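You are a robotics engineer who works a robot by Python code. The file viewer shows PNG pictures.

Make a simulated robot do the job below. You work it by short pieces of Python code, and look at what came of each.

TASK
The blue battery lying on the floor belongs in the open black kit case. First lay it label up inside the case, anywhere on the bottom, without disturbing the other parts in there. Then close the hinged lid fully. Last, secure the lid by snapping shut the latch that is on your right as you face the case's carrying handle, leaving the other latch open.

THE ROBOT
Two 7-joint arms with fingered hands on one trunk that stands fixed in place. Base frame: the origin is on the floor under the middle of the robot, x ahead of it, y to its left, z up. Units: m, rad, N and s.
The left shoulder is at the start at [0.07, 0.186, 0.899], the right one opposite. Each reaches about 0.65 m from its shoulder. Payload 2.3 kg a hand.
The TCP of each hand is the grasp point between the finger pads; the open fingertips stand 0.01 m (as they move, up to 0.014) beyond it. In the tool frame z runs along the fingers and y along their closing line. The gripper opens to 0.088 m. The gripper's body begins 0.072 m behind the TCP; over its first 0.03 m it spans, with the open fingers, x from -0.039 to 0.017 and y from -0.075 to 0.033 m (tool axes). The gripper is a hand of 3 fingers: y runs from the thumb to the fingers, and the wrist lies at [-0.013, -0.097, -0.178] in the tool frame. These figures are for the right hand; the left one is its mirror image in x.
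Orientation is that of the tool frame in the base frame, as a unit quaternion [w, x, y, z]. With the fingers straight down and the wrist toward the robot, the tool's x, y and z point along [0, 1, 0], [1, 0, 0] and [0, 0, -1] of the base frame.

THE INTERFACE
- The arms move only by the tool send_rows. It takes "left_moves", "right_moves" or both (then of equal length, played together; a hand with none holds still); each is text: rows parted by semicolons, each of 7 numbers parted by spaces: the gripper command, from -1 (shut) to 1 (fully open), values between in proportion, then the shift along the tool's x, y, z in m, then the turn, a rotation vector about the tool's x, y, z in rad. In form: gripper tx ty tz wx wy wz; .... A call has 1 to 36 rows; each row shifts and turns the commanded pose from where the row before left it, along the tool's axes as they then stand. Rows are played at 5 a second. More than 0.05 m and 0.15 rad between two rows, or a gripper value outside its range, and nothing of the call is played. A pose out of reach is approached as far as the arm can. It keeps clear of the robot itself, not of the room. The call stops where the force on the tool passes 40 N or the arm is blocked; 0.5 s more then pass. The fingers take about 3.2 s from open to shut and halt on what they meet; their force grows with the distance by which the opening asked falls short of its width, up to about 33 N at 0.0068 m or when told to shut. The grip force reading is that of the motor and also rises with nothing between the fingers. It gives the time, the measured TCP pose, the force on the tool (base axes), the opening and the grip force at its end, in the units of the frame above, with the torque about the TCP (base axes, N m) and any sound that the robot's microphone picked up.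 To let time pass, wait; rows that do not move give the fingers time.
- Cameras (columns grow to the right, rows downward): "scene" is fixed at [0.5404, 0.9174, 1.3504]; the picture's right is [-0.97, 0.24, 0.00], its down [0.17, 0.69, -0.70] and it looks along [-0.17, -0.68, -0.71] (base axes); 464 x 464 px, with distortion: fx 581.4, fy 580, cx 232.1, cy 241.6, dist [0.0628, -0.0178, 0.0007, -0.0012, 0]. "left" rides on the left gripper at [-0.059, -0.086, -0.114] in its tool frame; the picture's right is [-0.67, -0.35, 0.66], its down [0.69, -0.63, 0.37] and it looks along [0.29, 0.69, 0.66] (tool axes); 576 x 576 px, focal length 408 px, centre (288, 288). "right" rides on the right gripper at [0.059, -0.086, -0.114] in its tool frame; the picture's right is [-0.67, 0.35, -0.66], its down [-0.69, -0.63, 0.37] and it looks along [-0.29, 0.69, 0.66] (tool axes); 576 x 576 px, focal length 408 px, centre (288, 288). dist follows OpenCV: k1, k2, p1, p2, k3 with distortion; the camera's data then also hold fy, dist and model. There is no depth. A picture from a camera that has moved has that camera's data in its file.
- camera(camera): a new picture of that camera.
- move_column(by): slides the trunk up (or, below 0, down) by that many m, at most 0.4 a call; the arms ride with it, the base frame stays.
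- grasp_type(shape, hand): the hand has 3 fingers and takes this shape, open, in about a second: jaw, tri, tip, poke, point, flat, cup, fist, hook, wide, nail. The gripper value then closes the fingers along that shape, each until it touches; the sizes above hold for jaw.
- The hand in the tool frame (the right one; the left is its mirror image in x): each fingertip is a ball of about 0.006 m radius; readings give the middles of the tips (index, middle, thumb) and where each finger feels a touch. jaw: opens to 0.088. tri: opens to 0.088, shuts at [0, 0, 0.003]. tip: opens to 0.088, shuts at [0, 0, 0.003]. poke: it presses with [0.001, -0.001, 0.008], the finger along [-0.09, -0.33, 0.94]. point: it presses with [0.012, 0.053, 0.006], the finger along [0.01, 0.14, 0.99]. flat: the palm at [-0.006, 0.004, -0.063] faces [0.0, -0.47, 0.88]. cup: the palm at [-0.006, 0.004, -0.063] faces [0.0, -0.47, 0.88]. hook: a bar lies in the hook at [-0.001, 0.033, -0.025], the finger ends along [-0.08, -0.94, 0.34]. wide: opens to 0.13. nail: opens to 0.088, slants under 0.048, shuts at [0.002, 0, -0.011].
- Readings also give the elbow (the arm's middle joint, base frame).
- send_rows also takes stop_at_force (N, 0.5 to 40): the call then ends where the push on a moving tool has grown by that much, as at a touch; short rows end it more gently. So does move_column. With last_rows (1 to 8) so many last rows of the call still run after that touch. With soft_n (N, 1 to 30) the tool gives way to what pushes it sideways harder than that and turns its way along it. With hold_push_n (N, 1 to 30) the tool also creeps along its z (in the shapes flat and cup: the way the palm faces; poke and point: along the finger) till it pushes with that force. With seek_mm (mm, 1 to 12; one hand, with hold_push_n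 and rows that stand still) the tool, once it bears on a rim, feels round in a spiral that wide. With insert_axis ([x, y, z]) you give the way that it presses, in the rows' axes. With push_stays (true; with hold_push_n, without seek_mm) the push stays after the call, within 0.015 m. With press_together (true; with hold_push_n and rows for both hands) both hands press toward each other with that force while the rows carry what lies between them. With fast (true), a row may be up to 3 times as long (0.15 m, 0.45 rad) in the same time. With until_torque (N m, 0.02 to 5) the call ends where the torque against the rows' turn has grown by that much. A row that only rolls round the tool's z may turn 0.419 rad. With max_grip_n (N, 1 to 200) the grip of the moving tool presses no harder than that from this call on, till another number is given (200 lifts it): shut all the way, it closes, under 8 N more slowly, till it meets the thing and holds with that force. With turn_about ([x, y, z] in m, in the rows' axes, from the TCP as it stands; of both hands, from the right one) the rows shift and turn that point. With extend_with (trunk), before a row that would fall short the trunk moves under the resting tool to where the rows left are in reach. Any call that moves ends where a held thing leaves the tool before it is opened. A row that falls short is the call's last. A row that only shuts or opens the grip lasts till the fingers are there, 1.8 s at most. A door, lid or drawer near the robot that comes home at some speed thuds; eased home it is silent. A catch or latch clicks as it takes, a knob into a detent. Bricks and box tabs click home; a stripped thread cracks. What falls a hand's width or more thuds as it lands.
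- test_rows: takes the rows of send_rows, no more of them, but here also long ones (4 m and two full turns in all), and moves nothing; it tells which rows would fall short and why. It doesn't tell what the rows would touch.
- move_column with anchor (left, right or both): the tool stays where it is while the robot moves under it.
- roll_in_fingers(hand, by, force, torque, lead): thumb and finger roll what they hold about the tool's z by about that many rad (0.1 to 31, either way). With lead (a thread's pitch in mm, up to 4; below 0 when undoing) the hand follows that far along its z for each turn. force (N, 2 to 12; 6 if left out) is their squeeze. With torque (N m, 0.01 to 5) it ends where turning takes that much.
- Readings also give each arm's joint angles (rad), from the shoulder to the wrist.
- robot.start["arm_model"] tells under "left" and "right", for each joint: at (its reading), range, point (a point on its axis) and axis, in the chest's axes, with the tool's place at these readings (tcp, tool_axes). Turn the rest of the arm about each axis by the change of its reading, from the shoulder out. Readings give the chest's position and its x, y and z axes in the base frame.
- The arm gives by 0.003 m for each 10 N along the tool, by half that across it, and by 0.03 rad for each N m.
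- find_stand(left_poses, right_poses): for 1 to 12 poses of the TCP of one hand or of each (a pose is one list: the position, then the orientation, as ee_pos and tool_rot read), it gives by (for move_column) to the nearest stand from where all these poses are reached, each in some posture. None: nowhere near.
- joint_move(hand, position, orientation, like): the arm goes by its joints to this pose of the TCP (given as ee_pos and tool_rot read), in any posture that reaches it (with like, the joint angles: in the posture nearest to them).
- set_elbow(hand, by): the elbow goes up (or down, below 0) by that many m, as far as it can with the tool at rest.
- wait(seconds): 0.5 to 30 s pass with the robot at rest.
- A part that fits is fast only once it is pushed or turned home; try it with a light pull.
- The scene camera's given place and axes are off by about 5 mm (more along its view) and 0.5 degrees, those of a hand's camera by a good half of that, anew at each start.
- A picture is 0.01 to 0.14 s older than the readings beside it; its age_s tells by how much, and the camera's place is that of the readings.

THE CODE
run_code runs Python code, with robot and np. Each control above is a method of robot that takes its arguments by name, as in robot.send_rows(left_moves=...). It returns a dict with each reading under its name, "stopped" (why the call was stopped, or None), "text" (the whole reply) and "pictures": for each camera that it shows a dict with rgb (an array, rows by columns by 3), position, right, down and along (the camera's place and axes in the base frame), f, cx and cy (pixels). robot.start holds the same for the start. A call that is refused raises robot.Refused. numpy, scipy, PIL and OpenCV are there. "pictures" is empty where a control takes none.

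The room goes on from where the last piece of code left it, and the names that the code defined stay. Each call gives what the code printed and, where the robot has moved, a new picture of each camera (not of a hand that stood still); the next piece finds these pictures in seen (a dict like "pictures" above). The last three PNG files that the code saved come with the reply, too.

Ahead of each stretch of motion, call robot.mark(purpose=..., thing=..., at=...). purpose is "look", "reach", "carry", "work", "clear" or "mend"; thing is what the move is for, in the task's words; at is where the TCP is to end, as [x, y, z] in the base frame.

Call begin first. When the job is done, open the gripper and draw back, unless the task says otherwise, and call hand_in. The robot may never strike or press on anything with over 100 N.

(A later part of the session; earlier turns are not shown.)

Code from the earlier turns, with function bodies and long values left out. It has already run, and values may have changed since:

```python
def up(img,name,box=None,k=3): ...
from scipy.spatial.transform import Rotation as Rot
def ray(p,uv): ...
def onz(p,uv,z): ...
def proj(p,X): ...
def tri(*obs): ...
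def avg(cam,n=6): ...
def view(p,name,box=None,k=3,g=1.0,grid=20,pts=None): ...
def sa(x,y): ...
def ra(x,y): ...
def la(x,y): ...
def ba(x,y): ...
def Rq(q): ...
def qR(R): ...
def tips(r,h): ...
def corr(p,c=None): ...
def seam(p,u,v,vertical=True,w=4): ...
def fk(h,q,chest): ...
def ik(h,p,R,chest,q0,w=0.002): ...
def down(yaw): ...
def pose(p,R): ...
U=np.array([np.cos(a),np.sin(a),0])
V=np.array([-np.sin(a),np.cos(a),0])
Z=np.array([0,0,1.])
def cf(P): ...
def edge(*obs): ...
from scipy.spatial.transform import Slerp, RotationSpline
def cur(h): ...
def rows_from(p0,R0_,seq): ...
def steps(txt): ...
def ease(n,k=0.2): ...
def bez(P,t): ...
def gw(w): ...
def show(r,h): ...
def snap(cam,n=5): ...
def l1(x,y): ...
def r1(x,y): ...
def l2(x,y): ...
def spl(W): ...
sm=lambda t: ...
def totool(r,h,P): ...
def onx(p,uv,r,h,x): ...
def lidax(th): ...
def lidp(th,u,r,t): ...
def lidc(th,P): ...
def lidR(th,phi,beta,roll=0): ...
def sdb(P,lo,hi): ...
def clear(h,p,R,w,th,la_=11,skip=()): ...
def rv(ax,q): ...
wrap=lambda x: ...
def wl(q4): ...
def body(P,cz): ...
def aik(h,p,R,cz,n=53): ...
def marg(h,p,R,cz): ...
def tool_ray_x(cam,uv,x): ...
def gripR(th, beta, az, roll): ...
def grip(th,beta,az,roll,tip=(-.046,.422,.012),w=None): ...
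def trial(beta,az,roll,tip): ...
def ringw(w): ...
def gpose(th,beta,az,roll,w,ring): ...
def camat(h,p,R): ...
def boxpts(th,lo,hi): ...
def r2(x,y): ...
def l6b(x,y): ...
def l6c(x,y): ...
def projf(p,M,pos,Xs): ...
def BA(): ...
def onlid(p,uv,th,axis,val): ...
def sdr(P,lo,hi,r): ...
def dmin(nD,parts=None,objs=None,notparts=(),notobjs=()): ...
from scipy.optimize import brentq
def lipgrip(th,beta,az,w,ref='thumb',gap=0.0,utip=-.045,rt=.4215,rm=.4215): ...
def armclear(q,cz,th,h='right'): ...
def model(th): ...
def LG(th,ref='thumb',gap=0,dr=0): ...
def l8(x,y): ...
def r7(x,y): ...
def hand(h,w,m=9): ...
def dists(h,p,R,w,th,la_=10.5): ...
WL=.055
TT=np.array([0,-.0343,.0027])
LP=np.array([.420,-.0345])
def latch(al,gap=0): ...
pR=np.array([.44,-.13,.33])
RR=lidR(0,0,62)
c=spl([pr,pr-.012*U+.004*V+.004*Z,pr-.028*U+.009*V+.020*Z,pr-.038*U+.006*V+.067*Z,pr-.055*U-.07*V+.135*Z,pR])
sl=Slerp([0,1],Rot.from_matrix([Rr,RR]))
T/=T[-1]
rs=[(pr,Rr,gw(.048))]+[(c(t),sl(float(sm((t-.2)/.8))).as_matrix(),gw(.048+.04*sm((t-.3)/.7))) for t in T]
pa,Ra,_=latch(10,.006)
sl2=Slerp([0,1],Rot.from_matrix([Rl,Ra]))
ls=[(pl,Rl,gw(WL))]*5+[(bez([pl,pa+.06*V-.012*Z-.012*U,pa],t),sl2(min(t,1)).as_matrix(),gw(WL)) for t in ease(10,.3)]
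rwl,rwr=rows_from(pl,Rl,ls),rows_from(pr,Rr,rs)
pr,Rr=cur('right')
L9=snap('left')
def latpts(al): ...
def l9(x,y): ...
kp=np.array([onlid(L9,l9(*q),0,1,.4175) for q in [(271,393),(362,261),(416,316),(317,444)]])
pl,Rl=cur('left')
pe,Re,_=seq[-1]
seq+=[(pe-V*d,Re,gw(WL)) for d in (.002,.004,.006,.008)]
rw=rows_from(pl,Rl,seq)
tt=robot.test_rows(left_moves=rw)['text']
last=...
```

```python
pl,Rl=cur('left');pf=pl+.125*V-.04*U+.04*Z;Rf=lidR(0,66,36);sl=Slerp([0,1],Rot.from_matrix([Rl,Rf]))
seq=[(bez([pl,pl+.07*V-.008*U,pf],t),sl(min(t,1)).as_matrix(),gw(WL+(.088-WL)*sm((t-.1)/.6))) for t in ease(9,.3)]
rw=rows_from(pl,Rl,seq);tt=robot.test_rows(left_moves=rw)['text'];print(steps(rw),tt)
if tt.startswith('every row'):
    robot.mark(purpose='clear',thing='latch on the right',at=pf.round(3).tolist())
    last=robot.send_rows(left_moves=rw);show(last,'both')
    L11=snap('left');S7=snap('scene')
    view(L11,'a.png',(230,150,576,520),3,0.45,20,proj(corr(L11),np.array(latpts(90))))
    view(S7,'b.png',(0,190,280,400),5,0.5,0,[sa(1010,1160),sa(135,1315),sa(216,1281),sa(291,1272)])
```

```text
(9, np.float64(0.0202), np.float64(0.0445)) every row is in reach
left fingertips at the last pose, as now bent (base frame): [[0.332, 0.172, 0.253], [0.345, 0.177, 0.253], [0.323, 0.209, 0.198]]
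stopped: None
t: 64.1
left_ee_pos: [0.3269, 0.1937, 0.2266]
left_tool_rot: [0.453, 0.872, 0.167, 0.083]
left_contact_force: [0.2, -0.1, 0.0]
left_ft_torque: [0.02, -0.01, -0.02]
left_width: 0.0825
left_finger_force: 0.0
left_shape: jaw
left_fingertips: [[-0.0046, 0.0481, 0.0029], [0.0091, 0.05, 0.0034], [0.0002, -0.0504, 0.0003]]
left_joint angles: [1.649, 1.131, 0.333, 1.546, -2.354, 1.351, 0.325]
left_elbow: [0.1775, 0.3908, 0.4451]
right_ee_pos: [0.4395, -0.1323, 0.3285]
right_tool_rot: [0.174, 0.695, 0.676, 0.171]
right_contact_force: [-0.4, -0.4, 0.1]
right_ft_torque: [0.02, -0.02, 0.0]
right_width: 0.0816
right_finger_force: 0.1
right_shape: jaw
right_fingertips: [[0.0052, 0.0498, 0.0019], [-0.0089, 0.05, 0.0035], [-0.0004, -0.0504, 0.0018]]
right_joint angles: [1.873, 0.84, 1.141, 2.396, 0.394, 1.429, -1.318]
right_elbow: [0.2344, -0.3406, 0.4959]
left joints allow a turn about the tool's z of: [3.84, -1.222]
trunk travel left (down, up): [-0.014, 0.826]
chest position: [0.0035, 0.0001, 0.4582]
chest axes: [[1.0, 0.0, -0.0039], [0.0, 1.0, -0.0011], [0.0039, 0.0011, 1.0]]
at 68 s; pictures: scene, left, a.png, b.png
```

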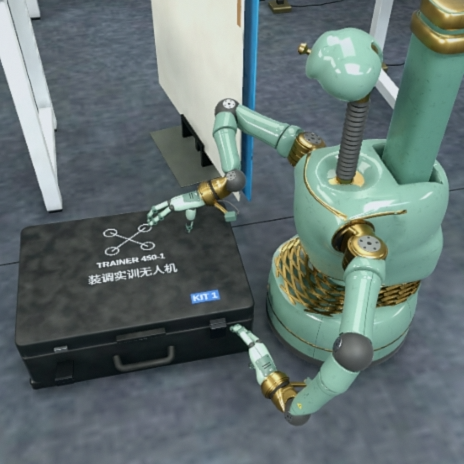

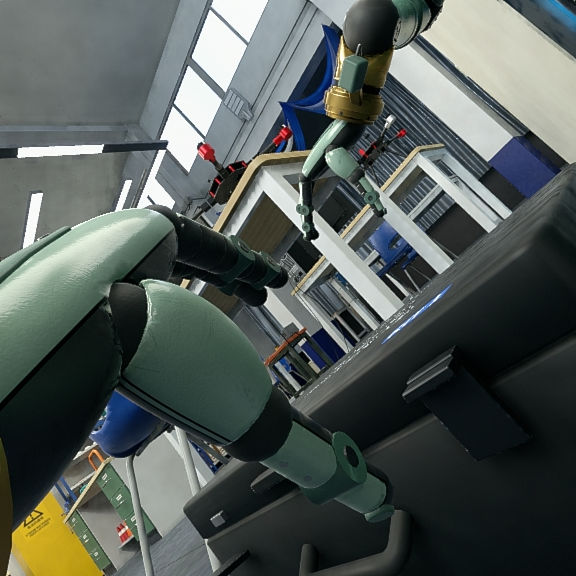

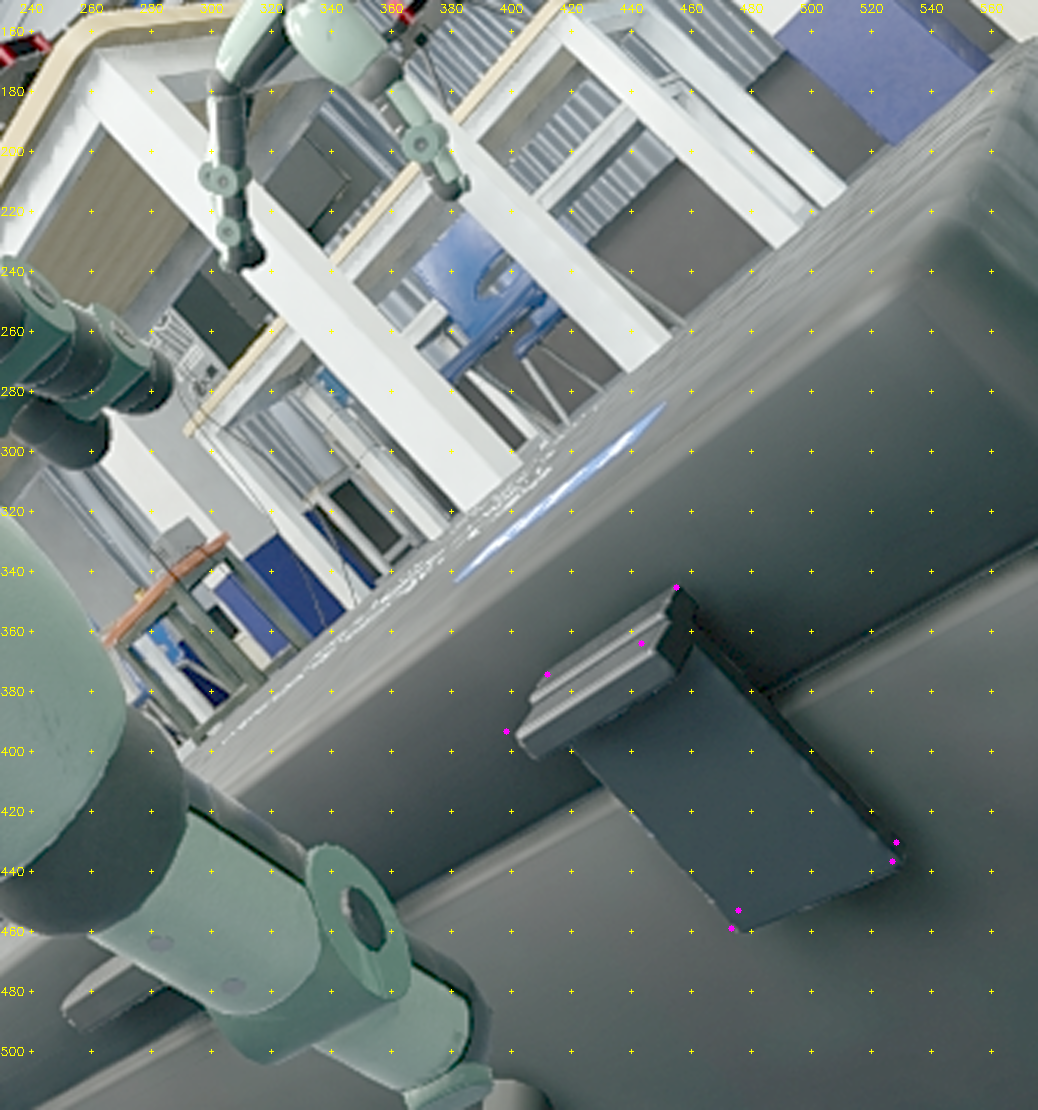

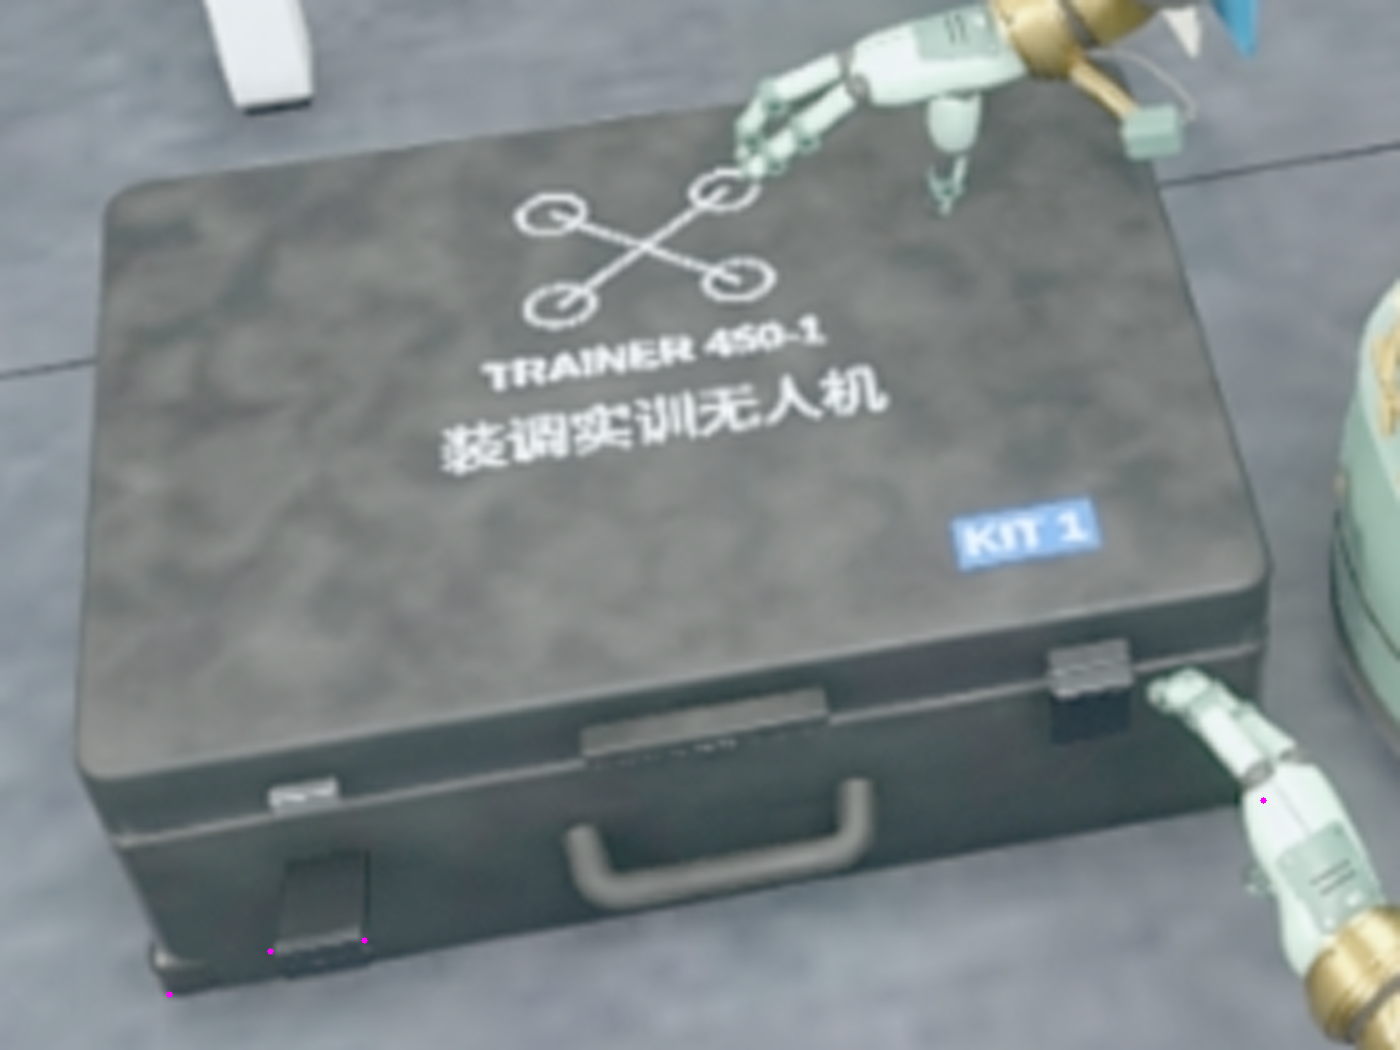

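Request:
hand_in()

```text
Handed in.
```

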